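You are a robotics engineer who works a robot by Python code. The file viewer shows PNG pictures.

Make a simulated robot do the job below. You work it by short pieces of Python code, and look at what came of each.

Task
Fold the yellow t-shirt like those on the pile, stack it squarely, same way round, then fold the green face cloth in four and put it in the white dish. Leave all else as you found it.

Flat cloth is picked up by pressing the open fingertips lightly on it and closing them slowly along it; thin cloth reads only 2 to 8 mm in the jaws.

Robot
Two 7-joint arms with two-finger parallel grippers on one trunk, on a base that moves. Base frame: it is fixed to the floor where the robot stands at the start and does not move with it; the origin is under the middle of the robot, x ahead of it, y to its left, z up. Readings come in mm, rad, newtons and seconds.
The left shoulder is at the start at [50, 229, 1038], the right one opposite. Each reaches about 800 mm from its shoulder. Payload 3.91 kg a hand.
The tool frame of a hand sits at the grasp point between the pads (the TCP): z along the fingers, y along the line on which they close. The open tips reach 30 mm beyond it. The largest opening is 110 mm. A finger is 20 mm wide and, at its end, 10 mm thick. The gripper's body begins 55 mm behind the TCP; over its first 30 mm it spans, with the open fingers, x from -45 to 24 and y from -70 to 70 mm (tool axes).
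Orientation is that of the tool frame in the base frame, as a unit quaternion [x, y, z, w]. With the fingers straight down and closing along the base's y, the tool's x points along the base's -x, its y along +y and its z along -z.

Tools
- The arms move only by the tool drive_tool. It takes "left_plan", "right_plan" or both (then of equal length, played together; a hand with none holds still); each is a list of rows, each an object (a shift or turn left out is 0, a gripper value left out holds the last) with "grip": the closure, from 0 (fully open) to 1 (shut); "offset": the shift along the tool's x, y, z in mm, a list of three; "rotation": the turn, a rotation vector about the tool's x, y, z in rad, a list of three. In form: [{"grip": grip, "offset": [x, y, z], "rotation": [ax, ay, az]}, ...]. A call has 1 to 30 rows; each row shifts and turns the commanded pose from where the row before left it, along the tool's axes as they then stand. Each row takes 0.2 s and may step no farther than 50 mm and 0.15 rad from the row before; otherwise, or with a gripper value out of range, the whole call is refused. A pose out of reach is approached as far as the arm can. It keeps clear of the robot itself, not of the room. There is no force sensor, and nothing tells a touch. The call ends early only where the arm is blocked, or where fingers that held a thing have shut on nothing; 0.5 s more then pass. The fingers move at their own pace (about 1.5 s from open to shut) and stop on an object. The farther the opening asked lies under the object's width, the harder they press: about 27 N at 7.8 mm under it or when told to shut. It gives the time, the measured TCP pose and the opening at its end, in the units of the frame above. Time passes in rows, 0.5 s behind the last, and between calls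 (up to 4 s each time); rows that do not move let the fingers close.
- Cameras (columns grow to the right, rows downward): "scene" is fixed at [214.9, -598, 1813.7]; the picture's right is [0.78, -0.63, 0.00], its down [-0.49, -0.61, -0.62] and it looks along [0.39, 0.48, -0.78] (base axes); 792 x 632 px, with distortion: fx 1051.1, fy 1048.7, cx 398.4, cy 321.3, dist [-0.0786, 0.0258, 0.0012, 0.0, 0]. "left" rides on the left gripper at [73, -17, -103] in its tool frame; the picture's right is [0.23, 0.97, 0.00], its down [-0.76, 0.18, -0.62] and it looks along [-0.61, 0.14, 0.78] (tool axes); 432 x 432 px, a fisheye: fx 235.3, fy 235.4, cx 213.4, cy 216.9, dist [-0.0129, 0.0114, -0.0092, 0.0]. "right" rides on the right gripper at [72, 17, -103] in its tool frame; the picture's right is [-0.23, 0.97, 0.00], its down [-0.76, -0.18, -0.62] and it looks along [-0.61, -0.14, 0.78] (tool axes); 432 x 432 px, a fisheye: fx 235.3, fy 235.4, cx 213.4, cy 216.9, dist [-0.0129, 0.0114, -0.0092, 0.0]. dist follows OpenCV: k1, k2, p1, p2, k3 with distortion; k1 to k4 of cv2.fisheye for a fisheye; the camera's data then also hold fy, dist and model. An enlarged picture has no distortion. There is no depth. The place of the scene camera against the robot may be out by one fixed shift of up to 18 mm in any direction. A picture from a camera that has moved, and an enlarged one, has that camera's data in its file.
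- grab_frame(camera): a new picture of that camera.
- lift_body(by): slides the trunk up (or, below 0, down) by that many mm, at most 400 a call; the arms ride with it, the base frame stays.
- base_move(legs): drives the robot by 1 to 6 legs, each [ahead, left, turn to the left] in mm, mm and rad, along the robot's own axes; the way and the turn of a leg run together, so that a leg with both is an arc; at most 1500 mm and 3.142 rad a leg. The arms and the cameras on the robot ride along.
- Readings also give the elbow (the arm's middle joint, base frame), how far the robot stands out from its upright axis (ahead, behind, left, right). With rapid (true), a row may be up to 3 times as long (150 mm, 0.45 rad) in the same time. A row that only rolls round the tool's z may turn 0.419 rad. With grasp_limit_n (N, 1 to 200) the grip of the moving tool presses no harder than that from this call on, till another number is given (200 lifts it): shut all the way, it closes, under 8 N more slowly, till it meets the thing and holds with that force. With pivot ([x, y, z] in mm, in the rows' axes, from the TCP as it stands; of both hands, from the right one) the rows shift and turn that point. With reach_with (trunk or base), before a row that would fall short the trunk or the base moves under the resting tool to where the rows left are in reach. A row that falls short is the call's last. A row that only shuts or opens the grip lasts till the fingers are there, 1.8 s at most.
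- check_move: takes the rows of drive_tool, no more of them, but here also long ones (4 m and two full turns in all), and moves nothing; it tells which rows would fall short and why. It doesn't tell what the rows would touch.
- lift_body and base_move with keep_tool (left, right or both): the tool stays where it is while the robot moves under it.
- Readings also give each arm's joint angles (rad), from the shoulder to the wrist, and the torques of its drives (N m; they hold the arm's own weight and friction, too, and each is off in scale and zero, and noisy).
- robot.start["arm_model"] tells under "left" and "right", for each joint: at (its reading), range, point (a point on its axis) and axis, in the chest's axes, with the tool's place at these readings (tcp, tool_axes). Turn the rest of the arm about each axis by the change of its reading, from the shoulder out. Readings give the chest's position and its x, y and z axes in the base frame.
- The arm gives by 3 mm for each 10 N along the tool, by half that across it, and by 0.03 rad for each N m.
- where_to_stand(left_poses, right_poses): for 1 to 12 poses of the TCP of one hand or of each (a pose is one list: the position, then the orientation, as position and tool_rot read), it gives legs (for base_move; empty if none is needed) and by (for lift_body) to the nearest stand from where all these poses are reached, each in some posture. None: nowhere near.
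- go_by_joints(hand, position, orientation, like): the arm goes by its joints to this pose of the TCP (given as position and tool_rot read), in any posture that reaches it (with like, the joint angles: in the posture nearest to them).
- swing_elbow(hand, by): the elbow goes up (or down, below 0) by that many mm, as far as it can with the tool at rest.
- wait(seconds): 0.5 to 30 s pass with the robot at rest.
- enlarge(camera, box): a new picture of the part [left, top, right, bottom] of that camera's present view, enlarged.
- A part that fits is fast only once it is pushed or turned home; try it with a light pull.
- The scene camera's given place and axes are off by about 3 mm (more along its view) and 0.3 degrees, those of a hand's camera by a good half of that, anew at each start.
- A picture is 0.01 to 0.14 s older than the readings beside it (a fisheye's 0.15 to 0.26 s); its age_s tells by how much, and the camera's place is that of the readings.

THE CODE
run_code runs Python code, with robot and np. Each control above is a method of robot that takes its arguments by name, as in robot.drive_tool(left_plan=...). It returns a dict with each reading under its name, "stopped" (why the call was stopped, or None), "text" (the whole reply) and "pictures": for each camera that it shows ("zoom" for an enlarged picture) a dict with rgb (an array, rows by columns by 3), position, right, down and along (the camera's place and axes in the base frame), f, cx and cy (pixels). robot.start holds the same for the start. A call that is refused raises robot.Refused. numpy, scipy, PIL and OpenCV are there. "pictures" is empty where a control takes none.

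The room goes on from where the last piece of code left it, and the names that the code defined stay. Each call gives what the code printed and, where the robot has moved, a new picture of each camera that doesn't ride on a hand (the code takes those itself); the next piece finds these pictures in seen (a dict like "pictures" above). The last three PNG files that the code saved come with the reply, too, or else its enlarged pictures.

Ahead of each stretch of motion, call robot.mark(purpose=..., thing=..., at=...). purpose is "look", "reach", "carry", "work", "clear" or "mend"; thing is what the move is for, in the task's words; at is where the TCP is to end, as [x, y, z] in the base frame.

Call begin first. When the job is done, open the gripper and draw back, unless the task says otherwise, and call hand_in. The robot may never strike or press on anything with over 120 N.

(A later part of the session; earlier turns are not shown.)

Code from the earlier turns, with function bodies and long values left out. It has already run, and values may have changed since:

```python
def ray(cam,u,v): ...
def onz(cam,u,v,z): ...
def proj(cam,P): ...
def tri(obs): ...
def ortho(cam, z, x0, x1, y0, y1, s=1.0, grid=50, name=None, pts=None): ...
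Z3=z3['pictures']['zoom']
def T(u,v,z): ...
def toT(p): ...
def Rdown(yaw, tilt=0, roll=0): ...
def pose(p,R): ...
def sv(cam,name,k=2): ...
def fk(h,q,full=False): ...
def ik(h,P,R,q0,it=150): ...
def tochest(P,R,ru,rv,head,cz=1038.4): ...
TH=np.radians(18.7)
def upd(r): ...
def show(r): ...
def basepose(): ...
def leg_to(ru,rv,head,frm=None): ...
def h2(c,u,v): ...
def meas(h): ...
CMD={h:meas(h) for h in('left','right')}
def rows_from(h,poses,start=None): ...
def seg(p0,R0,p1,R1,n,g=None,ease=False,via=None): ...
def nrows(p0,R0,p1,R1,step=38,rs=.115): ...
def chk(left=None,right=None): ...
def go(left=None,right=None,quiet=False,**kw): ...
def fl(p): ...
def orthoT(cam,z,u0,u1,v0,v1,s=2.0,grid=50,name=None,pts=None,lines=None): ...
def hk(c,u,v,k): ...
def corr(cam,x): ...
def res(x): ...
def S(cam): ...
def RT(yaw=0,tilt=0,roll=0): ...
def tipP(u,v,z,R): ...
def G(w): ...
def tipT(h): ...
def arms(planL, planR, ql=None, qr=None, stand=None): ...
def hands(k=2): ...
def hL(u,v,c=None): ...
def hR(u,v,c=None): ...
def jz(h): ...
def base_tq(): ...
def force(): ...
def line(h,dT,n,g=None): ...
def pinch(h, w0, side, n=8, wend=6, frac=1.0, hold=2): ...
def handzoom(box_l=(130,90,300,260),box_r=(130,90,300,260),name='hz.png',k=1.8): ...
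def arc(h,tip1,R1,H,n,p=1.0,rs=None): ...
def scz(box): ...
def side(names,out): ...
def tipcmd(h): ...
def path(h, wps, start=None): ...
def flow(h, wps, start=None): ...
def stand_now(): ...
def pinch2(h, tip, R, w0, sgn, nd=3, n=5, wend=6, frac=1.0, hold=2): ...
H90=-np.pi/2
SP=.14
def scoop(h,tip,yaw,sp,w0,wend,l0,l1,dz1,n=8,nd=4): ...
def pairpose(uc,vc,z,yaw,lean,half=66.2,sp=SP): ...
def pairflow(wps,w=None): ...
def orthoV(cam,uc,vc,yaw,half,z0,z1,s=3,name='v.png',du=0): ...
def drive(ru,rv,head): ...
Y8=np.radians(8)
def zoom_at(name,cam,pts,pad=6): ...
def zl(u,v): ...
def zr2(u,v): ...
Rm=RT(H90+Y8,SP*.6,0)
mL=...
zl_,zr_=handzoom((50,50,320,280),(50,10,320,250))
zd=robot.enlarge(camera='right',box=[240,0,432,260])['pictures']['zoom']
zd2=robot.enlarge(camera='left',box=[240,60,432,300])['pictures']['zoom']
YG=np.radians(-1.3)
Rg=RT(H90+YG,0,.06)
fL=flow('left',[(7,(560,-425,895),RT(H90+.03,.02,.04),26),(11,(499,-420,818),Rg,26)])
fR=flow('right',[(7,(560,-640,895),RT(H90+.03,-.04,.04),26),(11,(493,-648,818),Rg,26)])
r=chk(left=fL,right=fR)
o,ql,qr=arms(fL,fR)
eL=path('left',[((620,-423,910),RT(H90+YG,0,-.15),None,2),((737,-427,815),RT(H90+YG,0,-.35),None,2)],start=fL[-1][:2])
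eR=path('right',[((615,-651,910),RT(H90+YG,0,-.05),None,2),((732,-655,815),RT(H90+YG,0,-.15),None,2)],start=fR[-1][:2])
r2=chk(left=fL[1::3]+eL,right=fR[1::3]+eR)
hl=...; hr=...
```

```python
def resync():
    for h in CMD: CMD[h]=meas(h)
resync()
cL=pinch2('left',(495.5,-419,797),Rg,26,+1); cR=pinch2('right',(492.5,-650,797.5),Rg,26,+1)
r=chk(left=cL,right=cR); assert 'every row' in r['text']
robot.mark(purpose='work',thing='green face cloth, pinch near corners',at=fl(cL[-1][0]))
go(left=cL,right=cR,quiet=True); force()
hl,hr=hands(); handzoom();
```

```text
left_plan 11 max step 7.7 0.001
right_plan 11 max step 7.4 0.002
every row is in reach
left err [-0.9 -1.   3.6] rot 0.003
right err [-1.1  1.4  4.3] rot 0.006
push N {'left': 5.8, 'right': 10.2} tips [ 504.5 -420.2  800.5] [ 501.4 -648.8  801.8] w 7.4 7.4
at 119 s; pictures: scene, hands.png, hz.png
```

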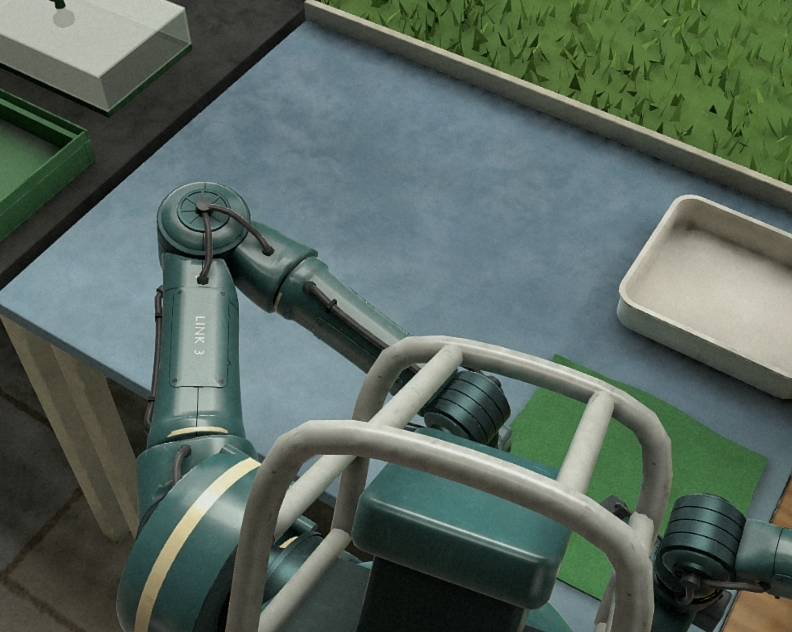

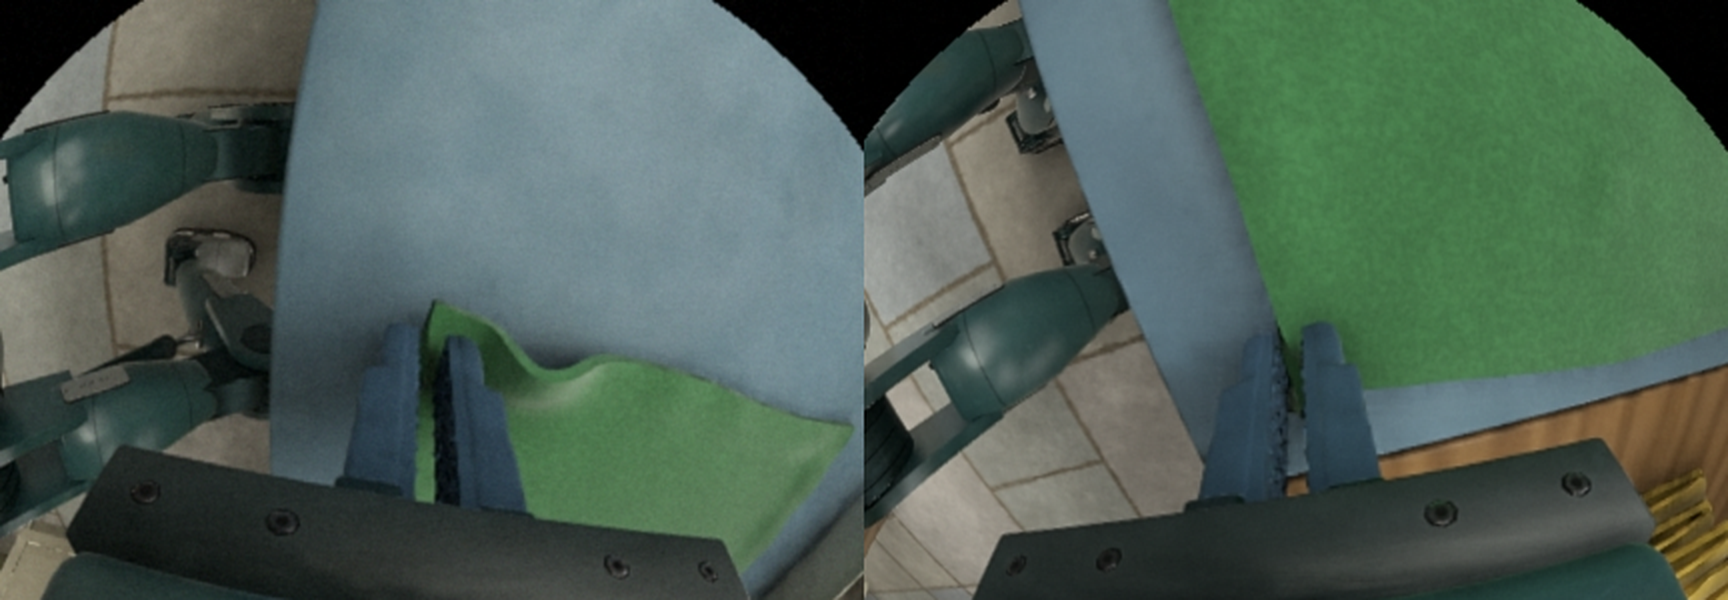

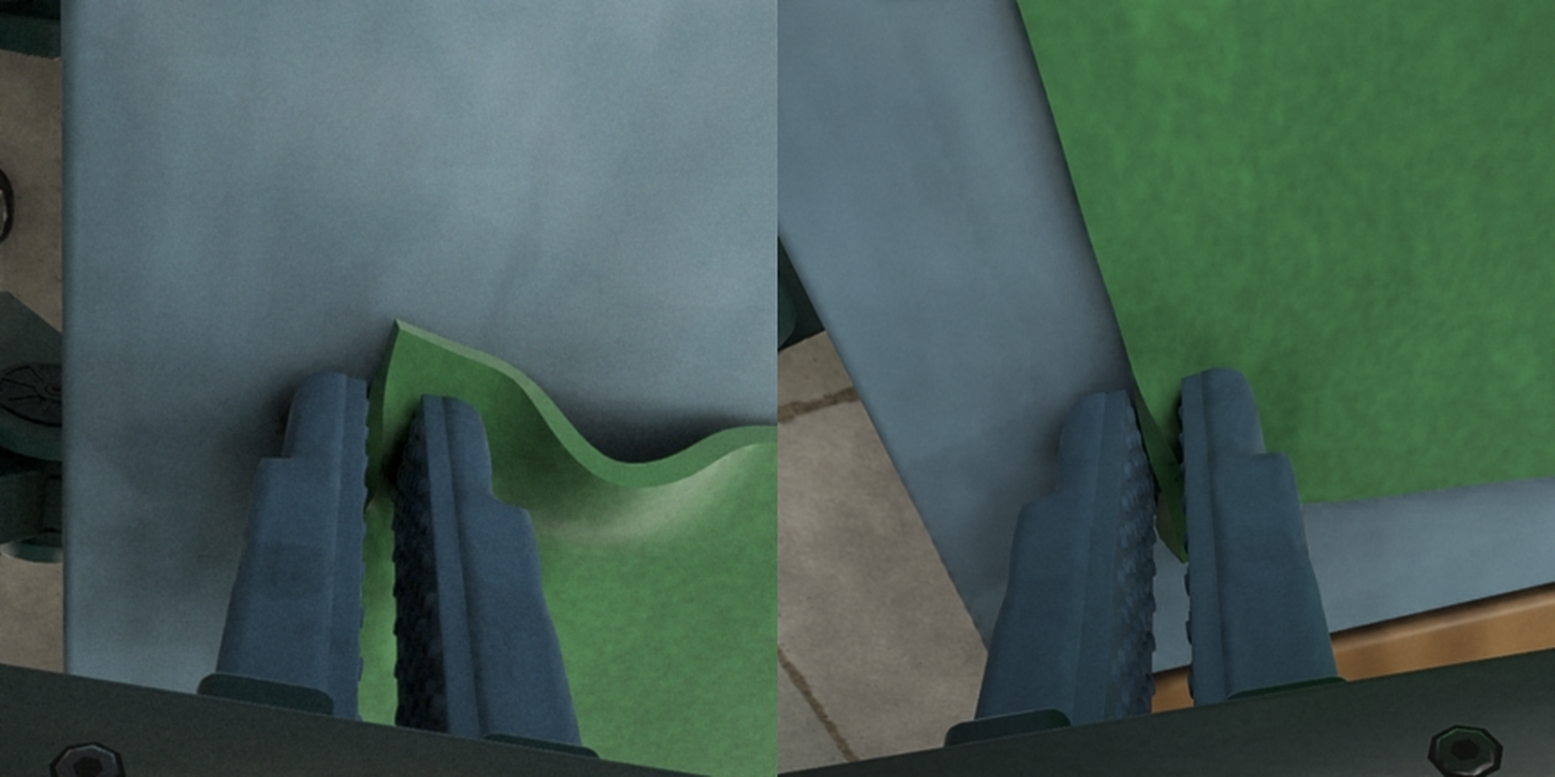

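```python
n=16
aL=arc('left',(742,-427,816),RT(H90+YG,0,-.35),105,n); aR=arc('right',(737,-655,816),RT(H90+YG,0,-.15),105,n)
robot.mark(purpose='work',thing='green face cloth, fold near edge to far edge',at=fl(aL[-1][0]))
go(left=aL[:2],right=aR[:2],quiet=True); force()
hl,hr=hands(); handzoom();
```

```text
left err [ 1.2  0.1 -0.1] rot 0.006
right err [ 0.7  0.8 -1. ] rot 0.007
push N {'left': -1.9, 'right': -0.3} tips [ 523.9 -419.9  838.5] [ 520.3 -649.5  838. ] w 3.0 2.6
at 121 s; pictures: scene, hands.png, hz.png
```

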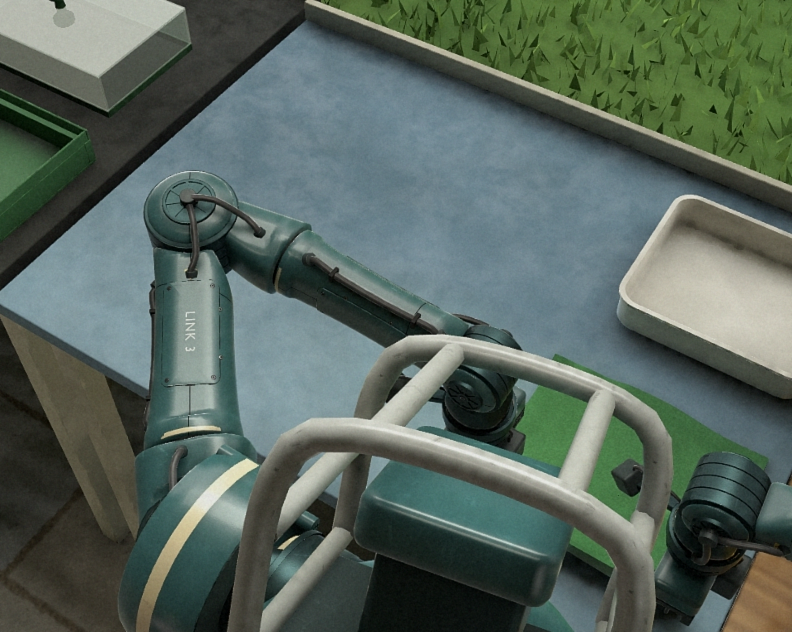

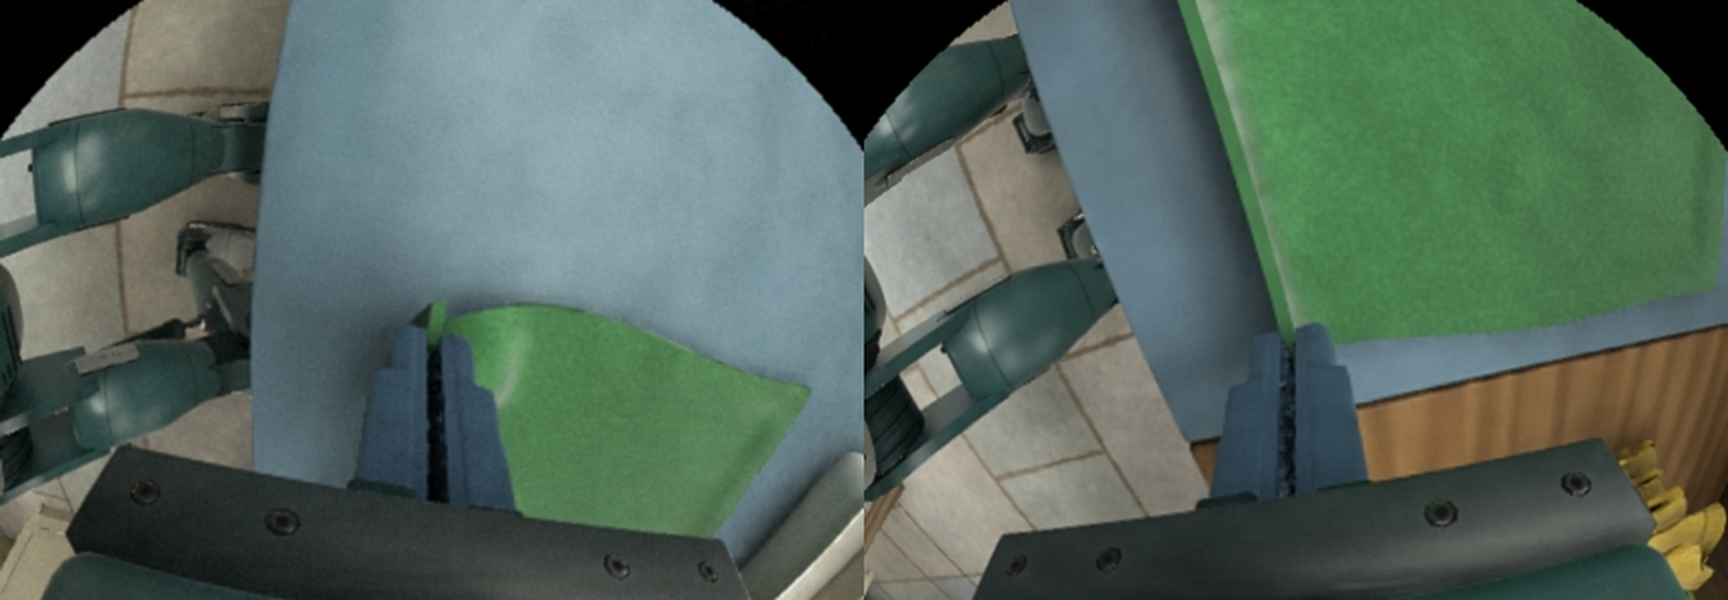

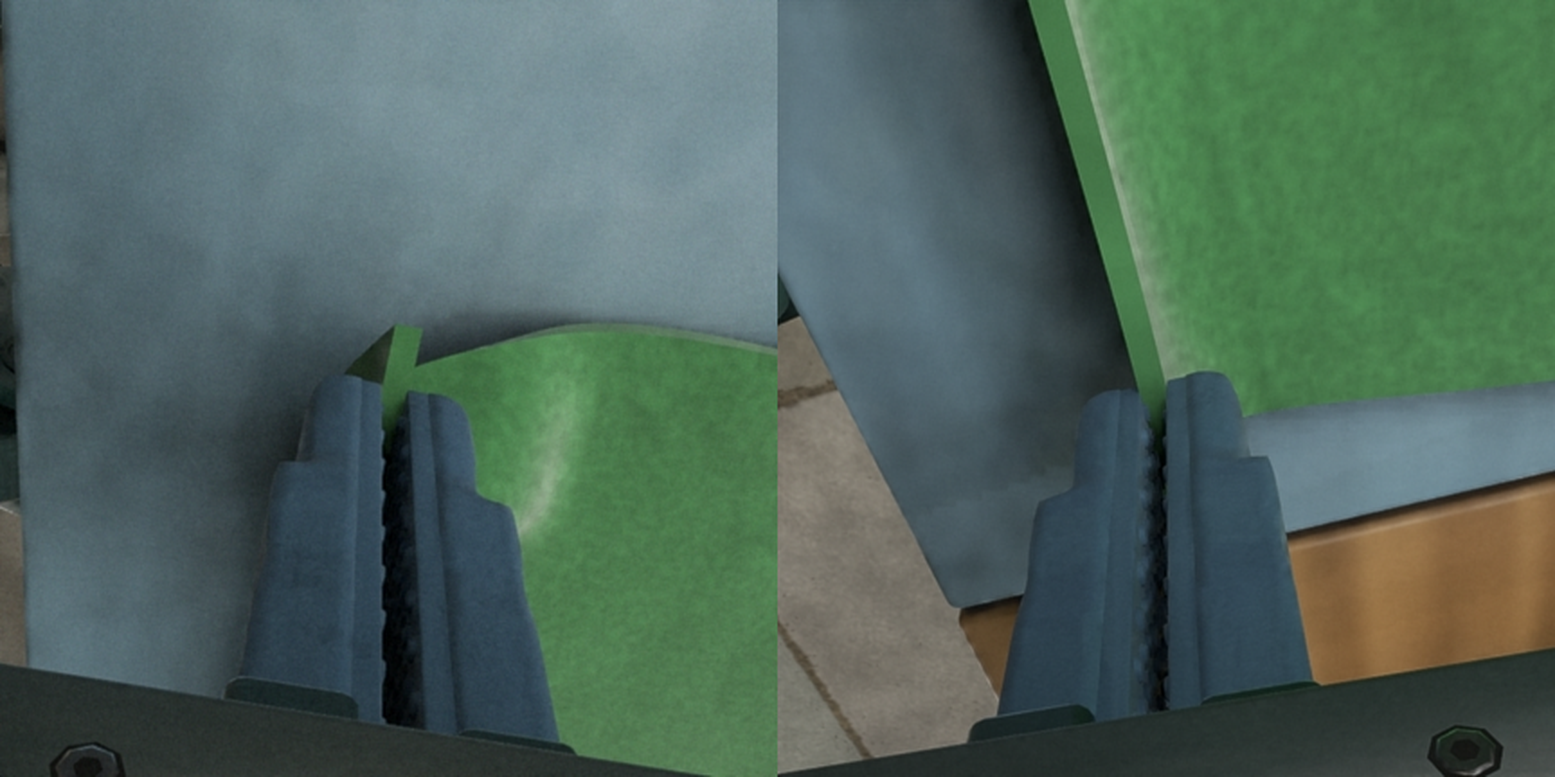

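```python
r=chk(left=aL[2:],right=aR[2:]); assert 'every row' in r['text']
go(left=aL[2:],right=aR[2:]); print(tipT('left'),tipT('right'))
hl,hr=hands(); handzoom((110,60,320,270),(110,60,320,270));
orthoT(hl,803,590,800,-560,-370,s=3.5,grid=10,name='a.png'); orthoT(hr,803,590,800,-710,-520,s=3.5,grid=10,name='b.png'); side(['a.png','b.png'],'o2.png')
```

```text
left_plan 14 max step 23.2 0.034
right_plan 14 max step 23.0 0.018
every row is in reach
left err [0.1 0.3 0.2] rot 0.001
right err [ 0.7  0.1 -0.1] rot 0.005
stopped None t 125.0
left T [ 752.4 -426.9  844.4] w 2.6 q [1.614, 0.202, -1.754, 0.829, 1.918, -1.763, -0.969] elb [ 562.7 -271.7 1048.9]
right T [ 742.2 -655.   845.6] w 2.6 q [1.639, 0.349, -1.712, 1.178, -1.358, 1.585, -0.738] elb [ 551.3 -860.3 1057. ]
base [365.8, -451.5, 0.324] chestT [ 204.2 -543.  1039.7] out [670.0, 300.0, 340.0, 380.0]
[ 742.1 -426.6  816.2] [ 737.8 -655.   815.9]
at 125 s; pictures: scene, hands.png, hz.png, o2.png
```

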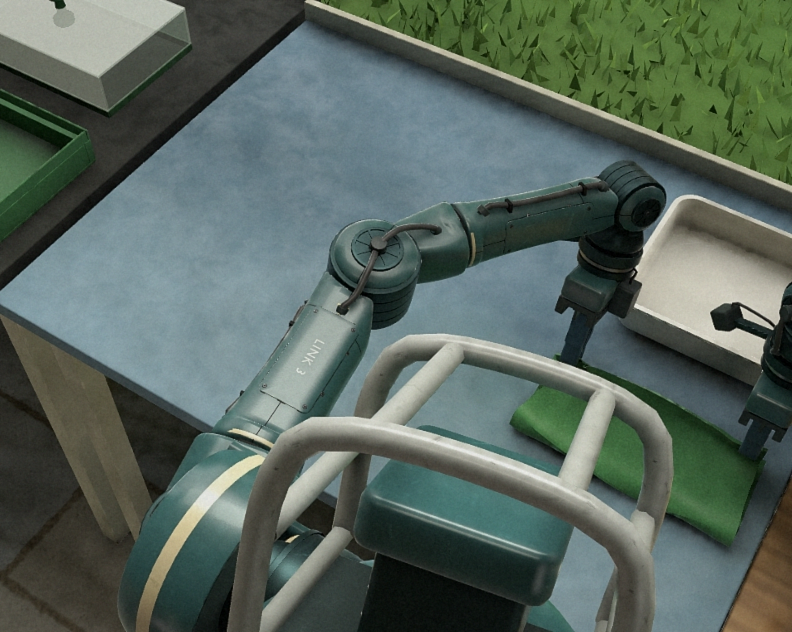

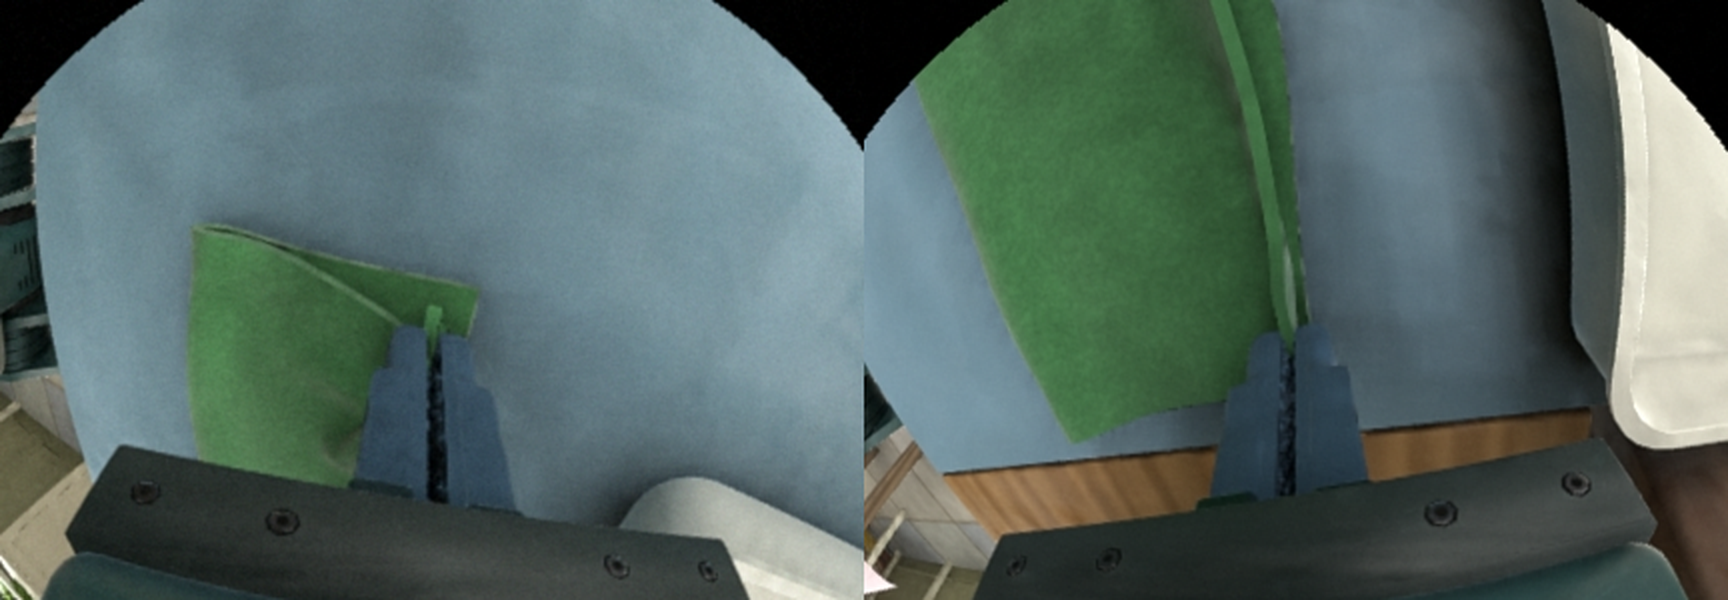

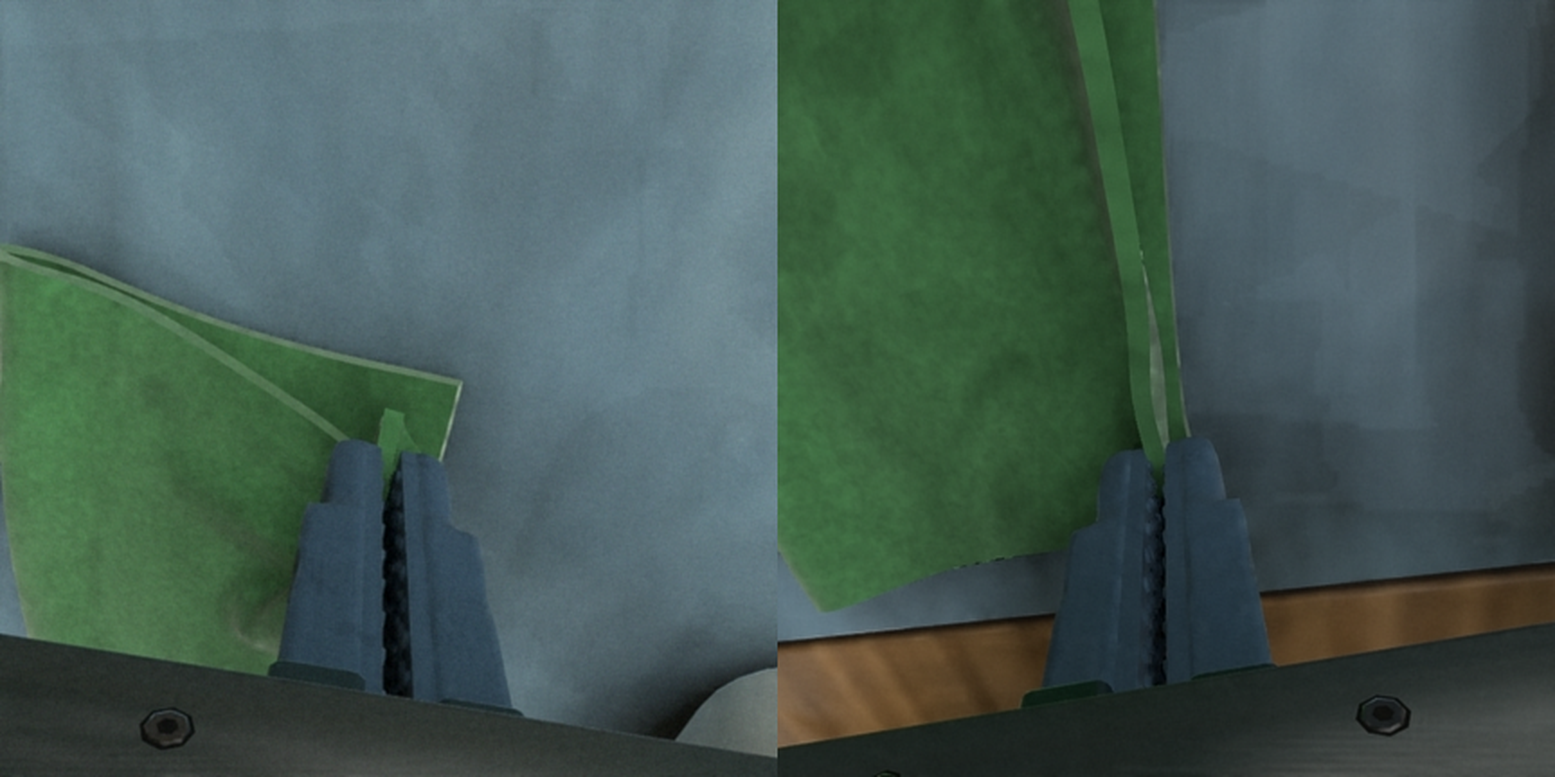

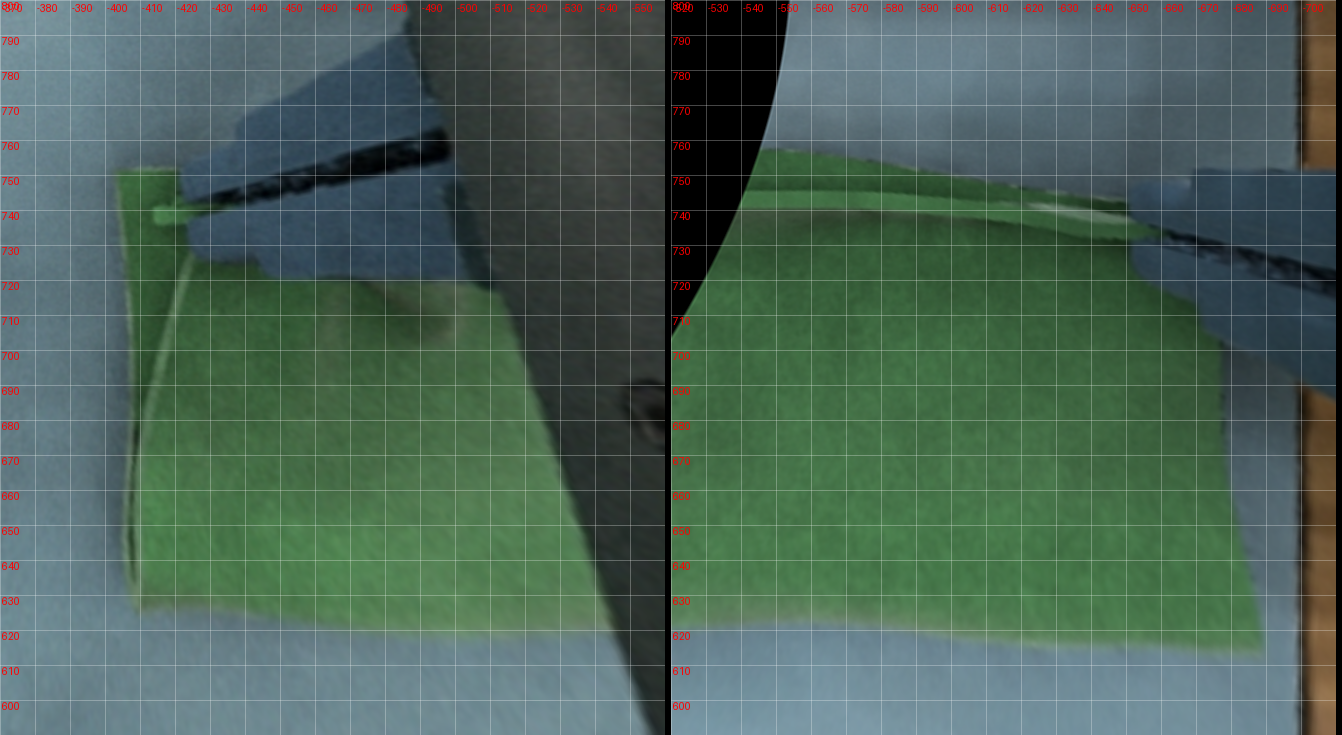

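```python
RL0=CMD['left'][1]; RR0=CMD['right'][1]
Rf=RT(YG,0,-.09)
fL=flow('left',[(1,(738,-426,814),RL0,None),(3,(739,-426,819),RL0,22),(5,(742,-422,850),RT(H90+YG+.12,0,-.3),36),(13,(705,-405,880),RT(-.5,0,-.12),36),(17,(690,-418,826),Rf,36)])
fR=flow('right',[(1,(731,-655,814),RR0,None),(3,(731,-655,819),RR0,22),(5,(730,-657,850),RR0,40),(11,(620,-740,965),RT(H90,0,0),60),(17,(510,-850,990),RT(H90,0,0),60)])
r=chk(left=fL,right=fR); o,ql,qr=arms(fL,fR); print(o[-1],ql.round(2),qr.round(2))
assert 'every row' in r['text']
robot.mark(purpose='clear',thing='green face cloth',at=fl(fL[4][0]))
go(left=fL[:9],right=fR[:9],quiet=True)
hl,hr=hands()
orthoT(hl,806,590,800,-710,-370,s=2.5,grid=20,name='a.png'); orthoT(hr,806,590,800,-710,-370,s=2.5,grid=20,name='b.png'); side(['a.png','b.png'],'o2.png')
```

```text
left_plan 17 max step 20.3 0.124
right_plan 17 max step 36.9 0.025
every row is in reach
(458, 0, 0) [ 1.81  0.59 -1.88  1.65  1.81 -1.31  0.98] [ 2.09  1.31 -1.5   2.18 -1.11  1.95 -0.6 ]
left err [ 0.9  0.7 -0.3] rot 0.006
right err [ 0.   0.3 -0.1] rot 0.004
at 127 s; pictures: scene, hands.png, o2.png
```

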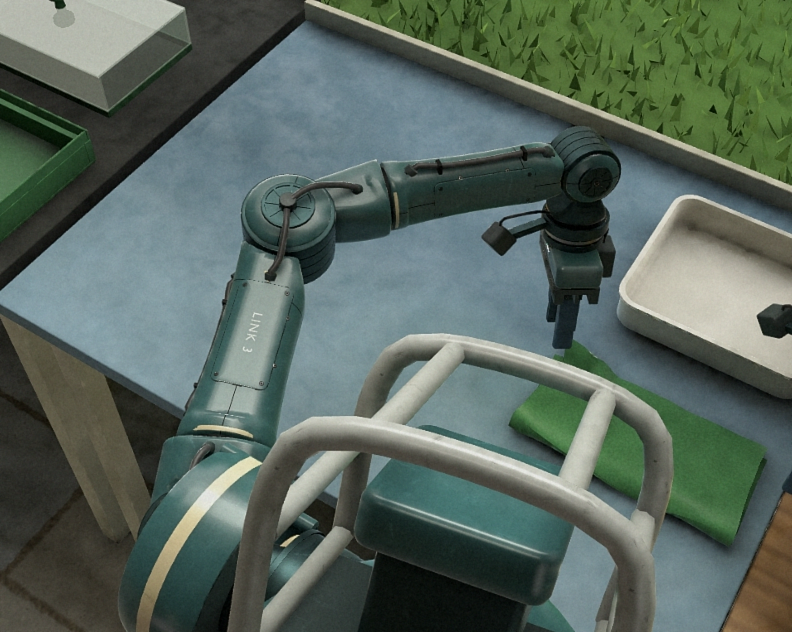

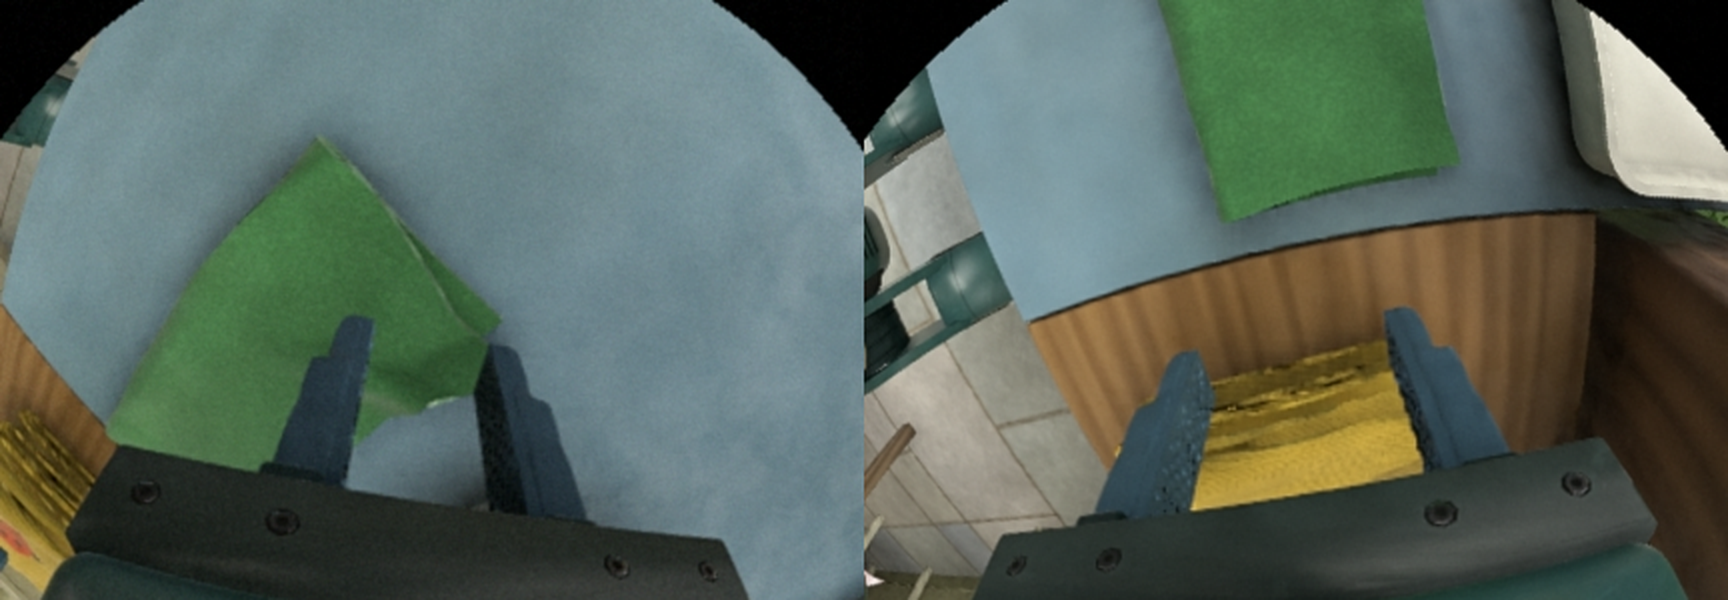

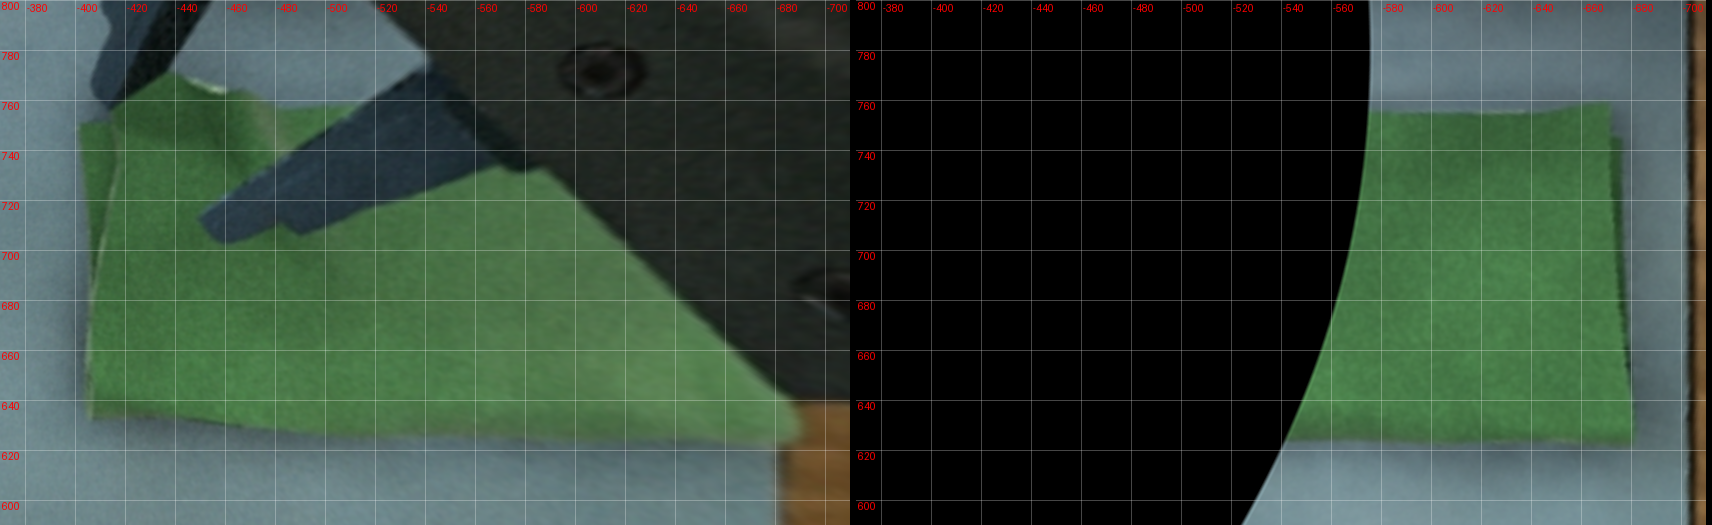

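```python
a=scz((490,310,650,440)); sv(a,'z1.png',1.3)
b=zoom_at('left',hl,[(690,-390,805),(780,-390,805),(780,-500,815),(690,-500,805)]); sv(b,'z2.png',2.2)
```

```text
at 127 s; pictures: z1.png, z2.png
```

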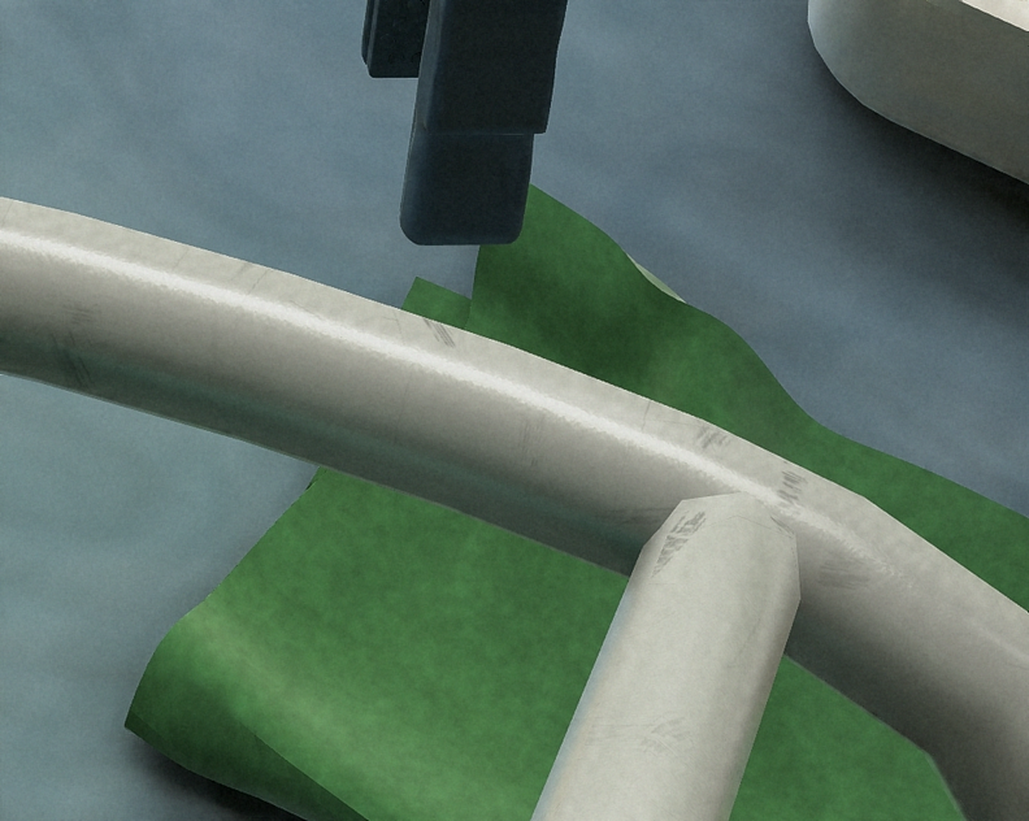

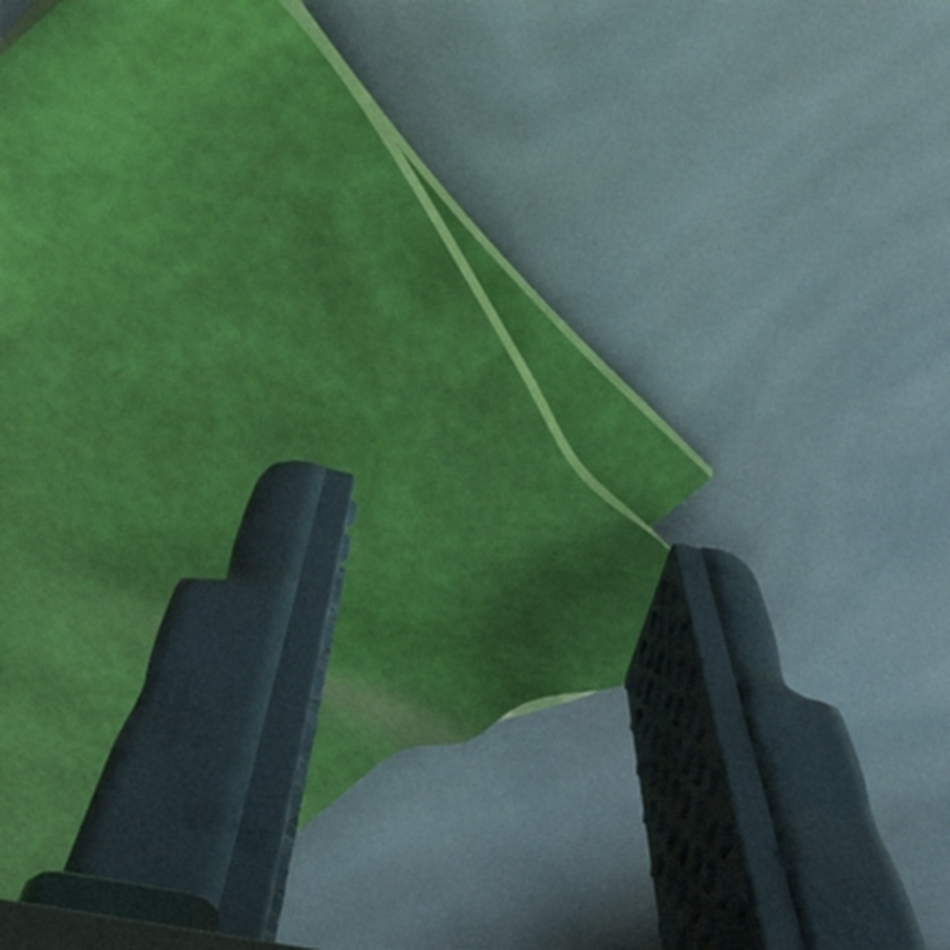

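```python
a_prev=a; b_prev=b
robot.mark(purpose='reach',thing='green face cloth, left end',at=fl(fL[-1][0]))
go(left=fL[9:],right=fR[9:]); base_tq()
hl,hr=hands()
b=zoom_at('left',hl,[(620,-385,805),(785,-385,805),(785,-500,815),(620,-500,805)]); sv(b,'z2.png',2.2)
a=scz((490,310,792,560)); sv(a,'z1.png',1.3)
for zz in (806,815,825): print(zz,toT(onz(*hk(a_prev,527,183,1.3),zz)),'base corner',toT(onz(*hk(a_prev,416,278,1.3),802)))
```

```text
left err [ 0.6 -0.3 -0.3] rot 0.004
right err [ 0.7  0.2 -1. ] rot 0.003
stopped None t 129.6
left T [ 690.7 -415.6  855.6] w 35.5 q [1.822, 0.588, -1.895, 1.648, 1.82, -1.299, 0.977] elb [ 517.2 -159.  1099.1]
right T [ 510.7 -849.8 1019. ] w 59.6 q [2.066, 1.307, -1.471, 2.18, -1.108, 1.953, -0.604] elb [  340.2 -1066.4  1088. ]
base [365.8, -451.5, 0.324] chestT [ 204.4 -543.2 1038.6] out [530.0, 300.0, 450.0, 590.0]
806 [ 776.9 -417.1  806. ] base corner [ 748.2 -408.3  802. ]
815 [ 770.1 -419.1  815. ] base corner [ 748.2 -408.3  802. ]
825 [ 762.6 -421.4  825. ] base corner [ 748.2 -408.3  802. ]
at 130 s; pictures: scene, hands.png, z2.png, z1.png
```

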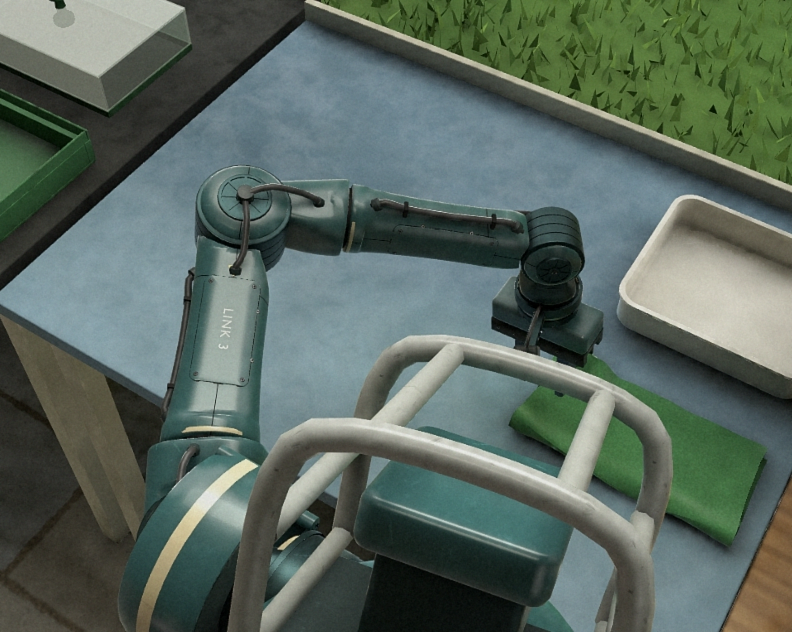

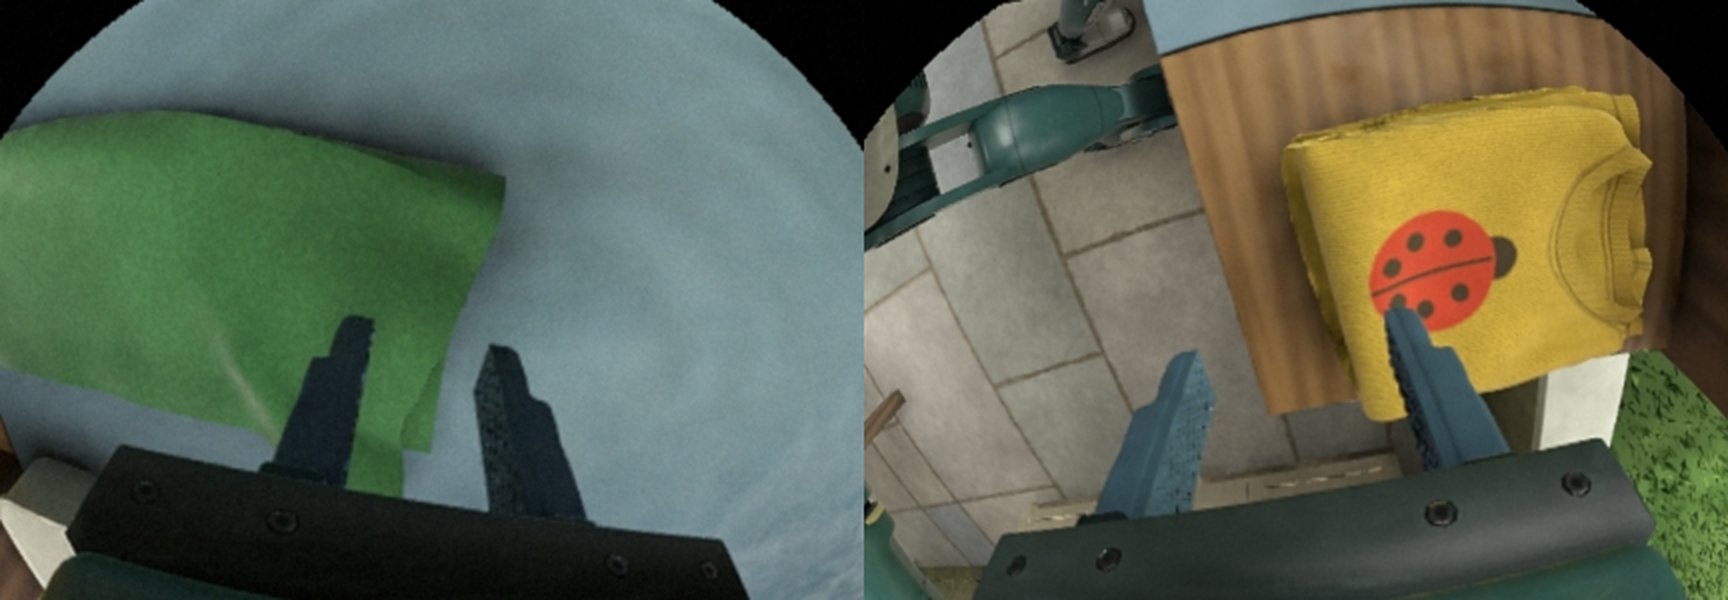

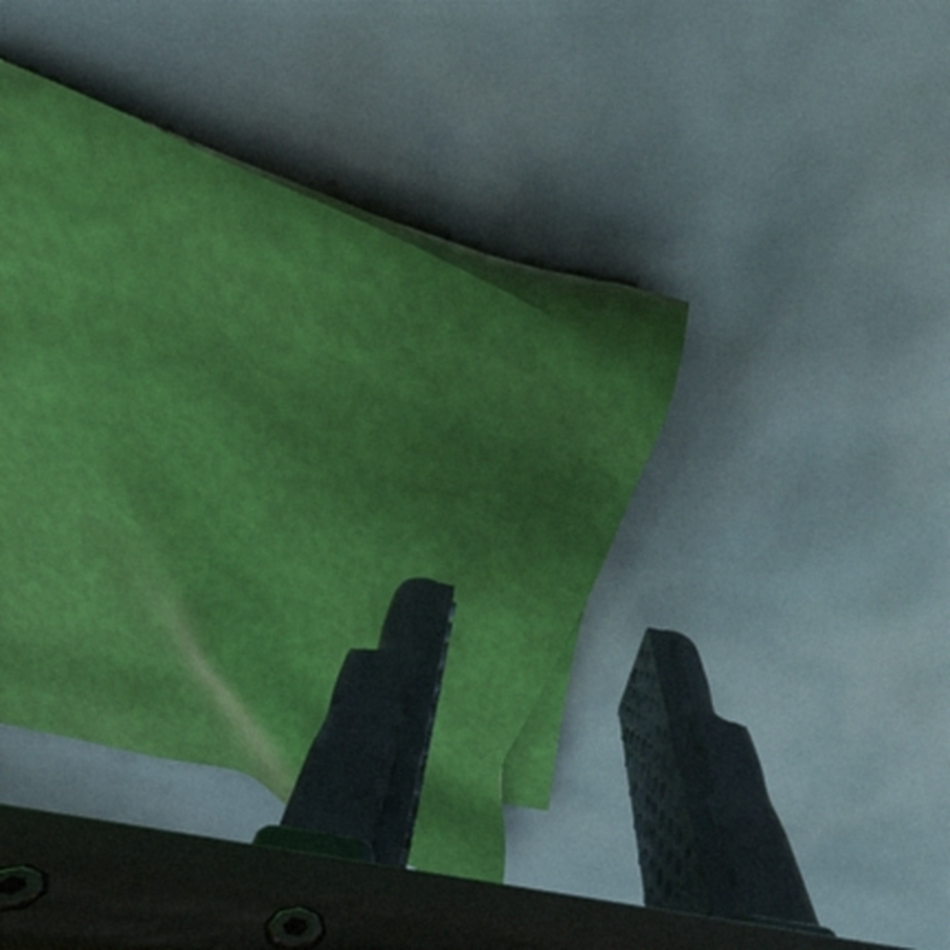

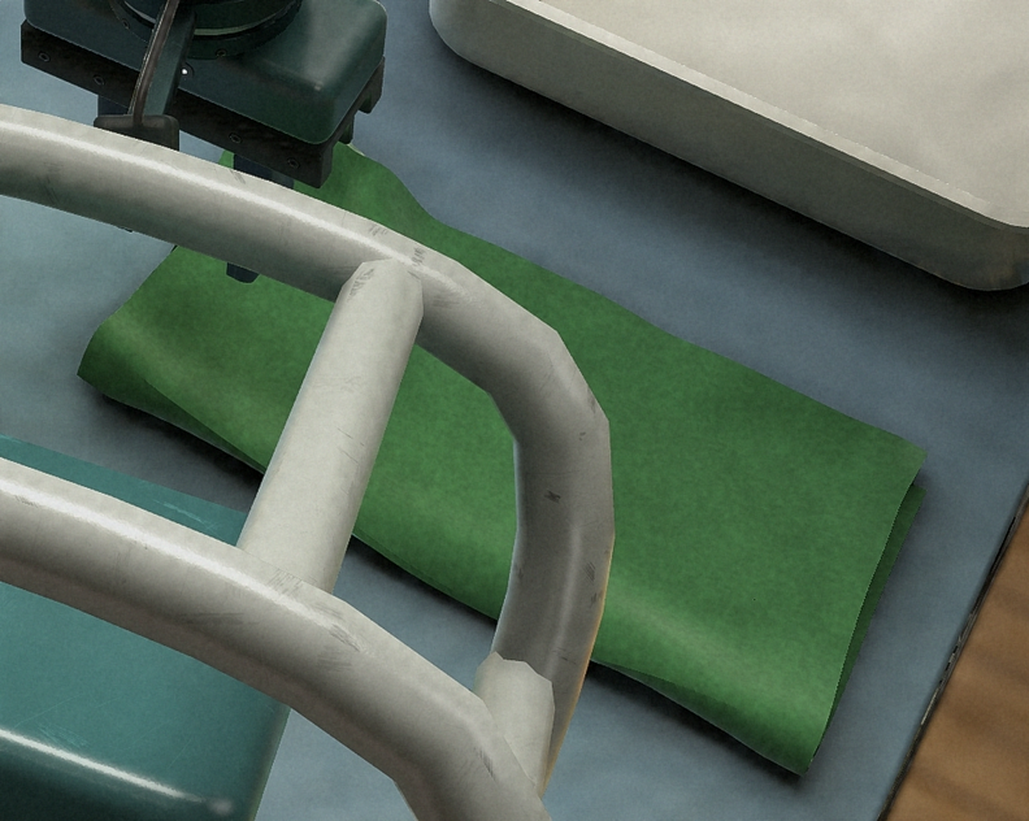

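```python
print('base corner',toT(onz(*hk(b,549,808,2.2),803)),toT(onz(*hk(b_prev,712,473,2.2),803)))
for zz in (808,815,822):
    print(zz,'edge pts',[toT(onz(*hk(b,u_,v_,2.2),zz)).tolist() for u_,v_ in ((503,765),(503,880))],'prev',[toT(onz(*hk(b_prev,u_,v_,2.2),zz)).tolist() for u_,v_ in ((577,470),(668,546),(600,690),(470,742))])
p,e=tri([hk(a_prev,660,287,1.3),hk(b_prev,545,700,2.2)]); print('far edge notch',toT(p),e)
print('left edge',[toT(onz(*hk(b,u_,v_,2.2),805)).tolist() for u_,v_ in ((688,303),(640,480),(590,590))])
print('right end',[toT(onz(*hk(a,u_,v_,1.3),z_)).tolist() for u_,v_,z_ in ((927,453,806),(925,488,802),(810,770,805),(870,640,802))])
orthoT(hl,805,600,790,-560,-370,s=4,grid=10,name='o2.png');
```

```text
base corner [ 749.  -405.9  803. ] [ 751.4 -401.9  803. ]
808 edge pts [[734.6, -420.4, 808.0], [774.1, -413.2, 808.0]] prev [[736.3, -417.2, 808.0], [755.7, -413.7, 808.0], [769.9, -440.6, 808.0], [764.0, -467.9, 808.0]]
815 edge pts [[729.3, -420.4, 815.0], [766.9, -413.6, 815.0]] prev [[735.1, -414.7, 815.0], [753.7, -411.3, 815.0], [767.5, -437.2, 815.0], [761.7, -463.6, 815.0]]
822 edge pts [[724.0, -420.5, 822.0], [759.8, -414.0, 822.0]] prev [[733.8, -412.2, 822.0], [751.8, -409.0, 822.0], [765.0, -433.9, 822.0], [759.5, -459.3, 822.0]]
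far edge notch [ 765.5 -449.9  808.8] [0.2, 0.2]
left edge [[631.5, -407.2, 805.0], [661.6, -406.8, 805.0], [685.9, -410.6, 805.0]]
right end [[754.4, -672.7, 806.0], [743.5, -677.1, 802.0], [620.9, -681.6, 805.0], [677.9, -681.6, 802.0]]
at 130 s; pictures: o2.png
```

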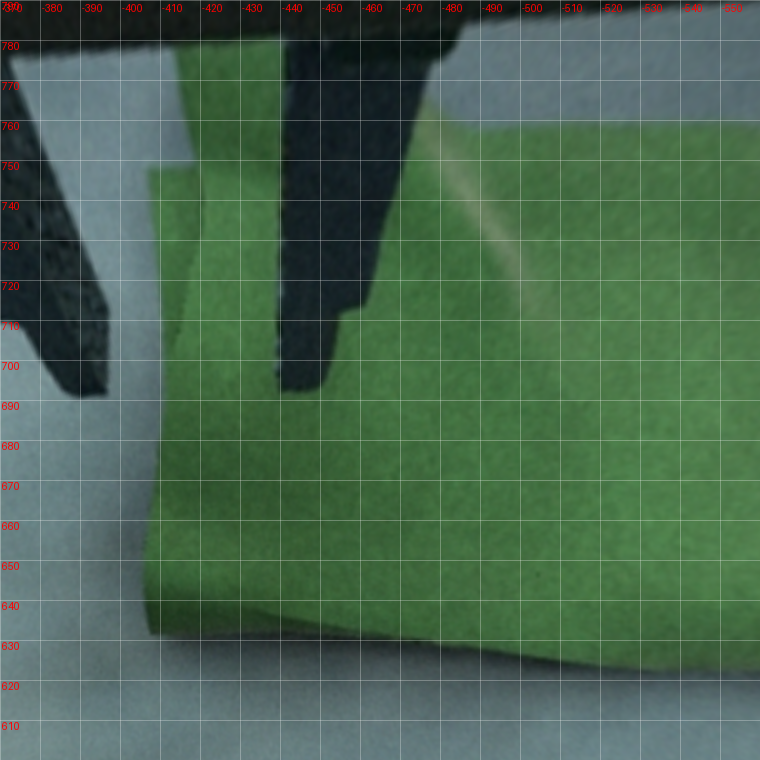

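```python
resync()
Rq=RT(YG,0,-.04)
m1=flow('left',[(3,(755,-423,826),Rq,28),(4,(764.5,-423.5,815),Rq,28)])
CMDsave=CMD['left']; CMD['left']=m1[-1][:2]
m2=pinch2('left',(764.5,-423.5,795.5),Rq,28,-1,nd=2); CMD['left']=CMDsave
r=chk(left=m1+m2); assert 'every row' in r['text']
robot.mark(purpose='mend',thing='green face cloth, overshooting corner',at=fl(m2[-1][0]))
go(left=m1+m2,quiet=True); force()
hl,hr=hands(); b=robot.enlarge(camera='left',box=[110,40,320,250])['pictures']['zoom']; sv(b,'z2.png',2.2)
```

```text
left_plan 14 max step 27.6 0.018
every row is in reach
left err [0.6 1.  4.9] rot 0.004
push N {'left': 5.0, 'right': -1.4} tips [ 764.9 -433.3  800.4] [ 510.2 -849.7  989. ] w 7.8 59.6
at 133 s; pictures: scene, hands.png, z2.png
```

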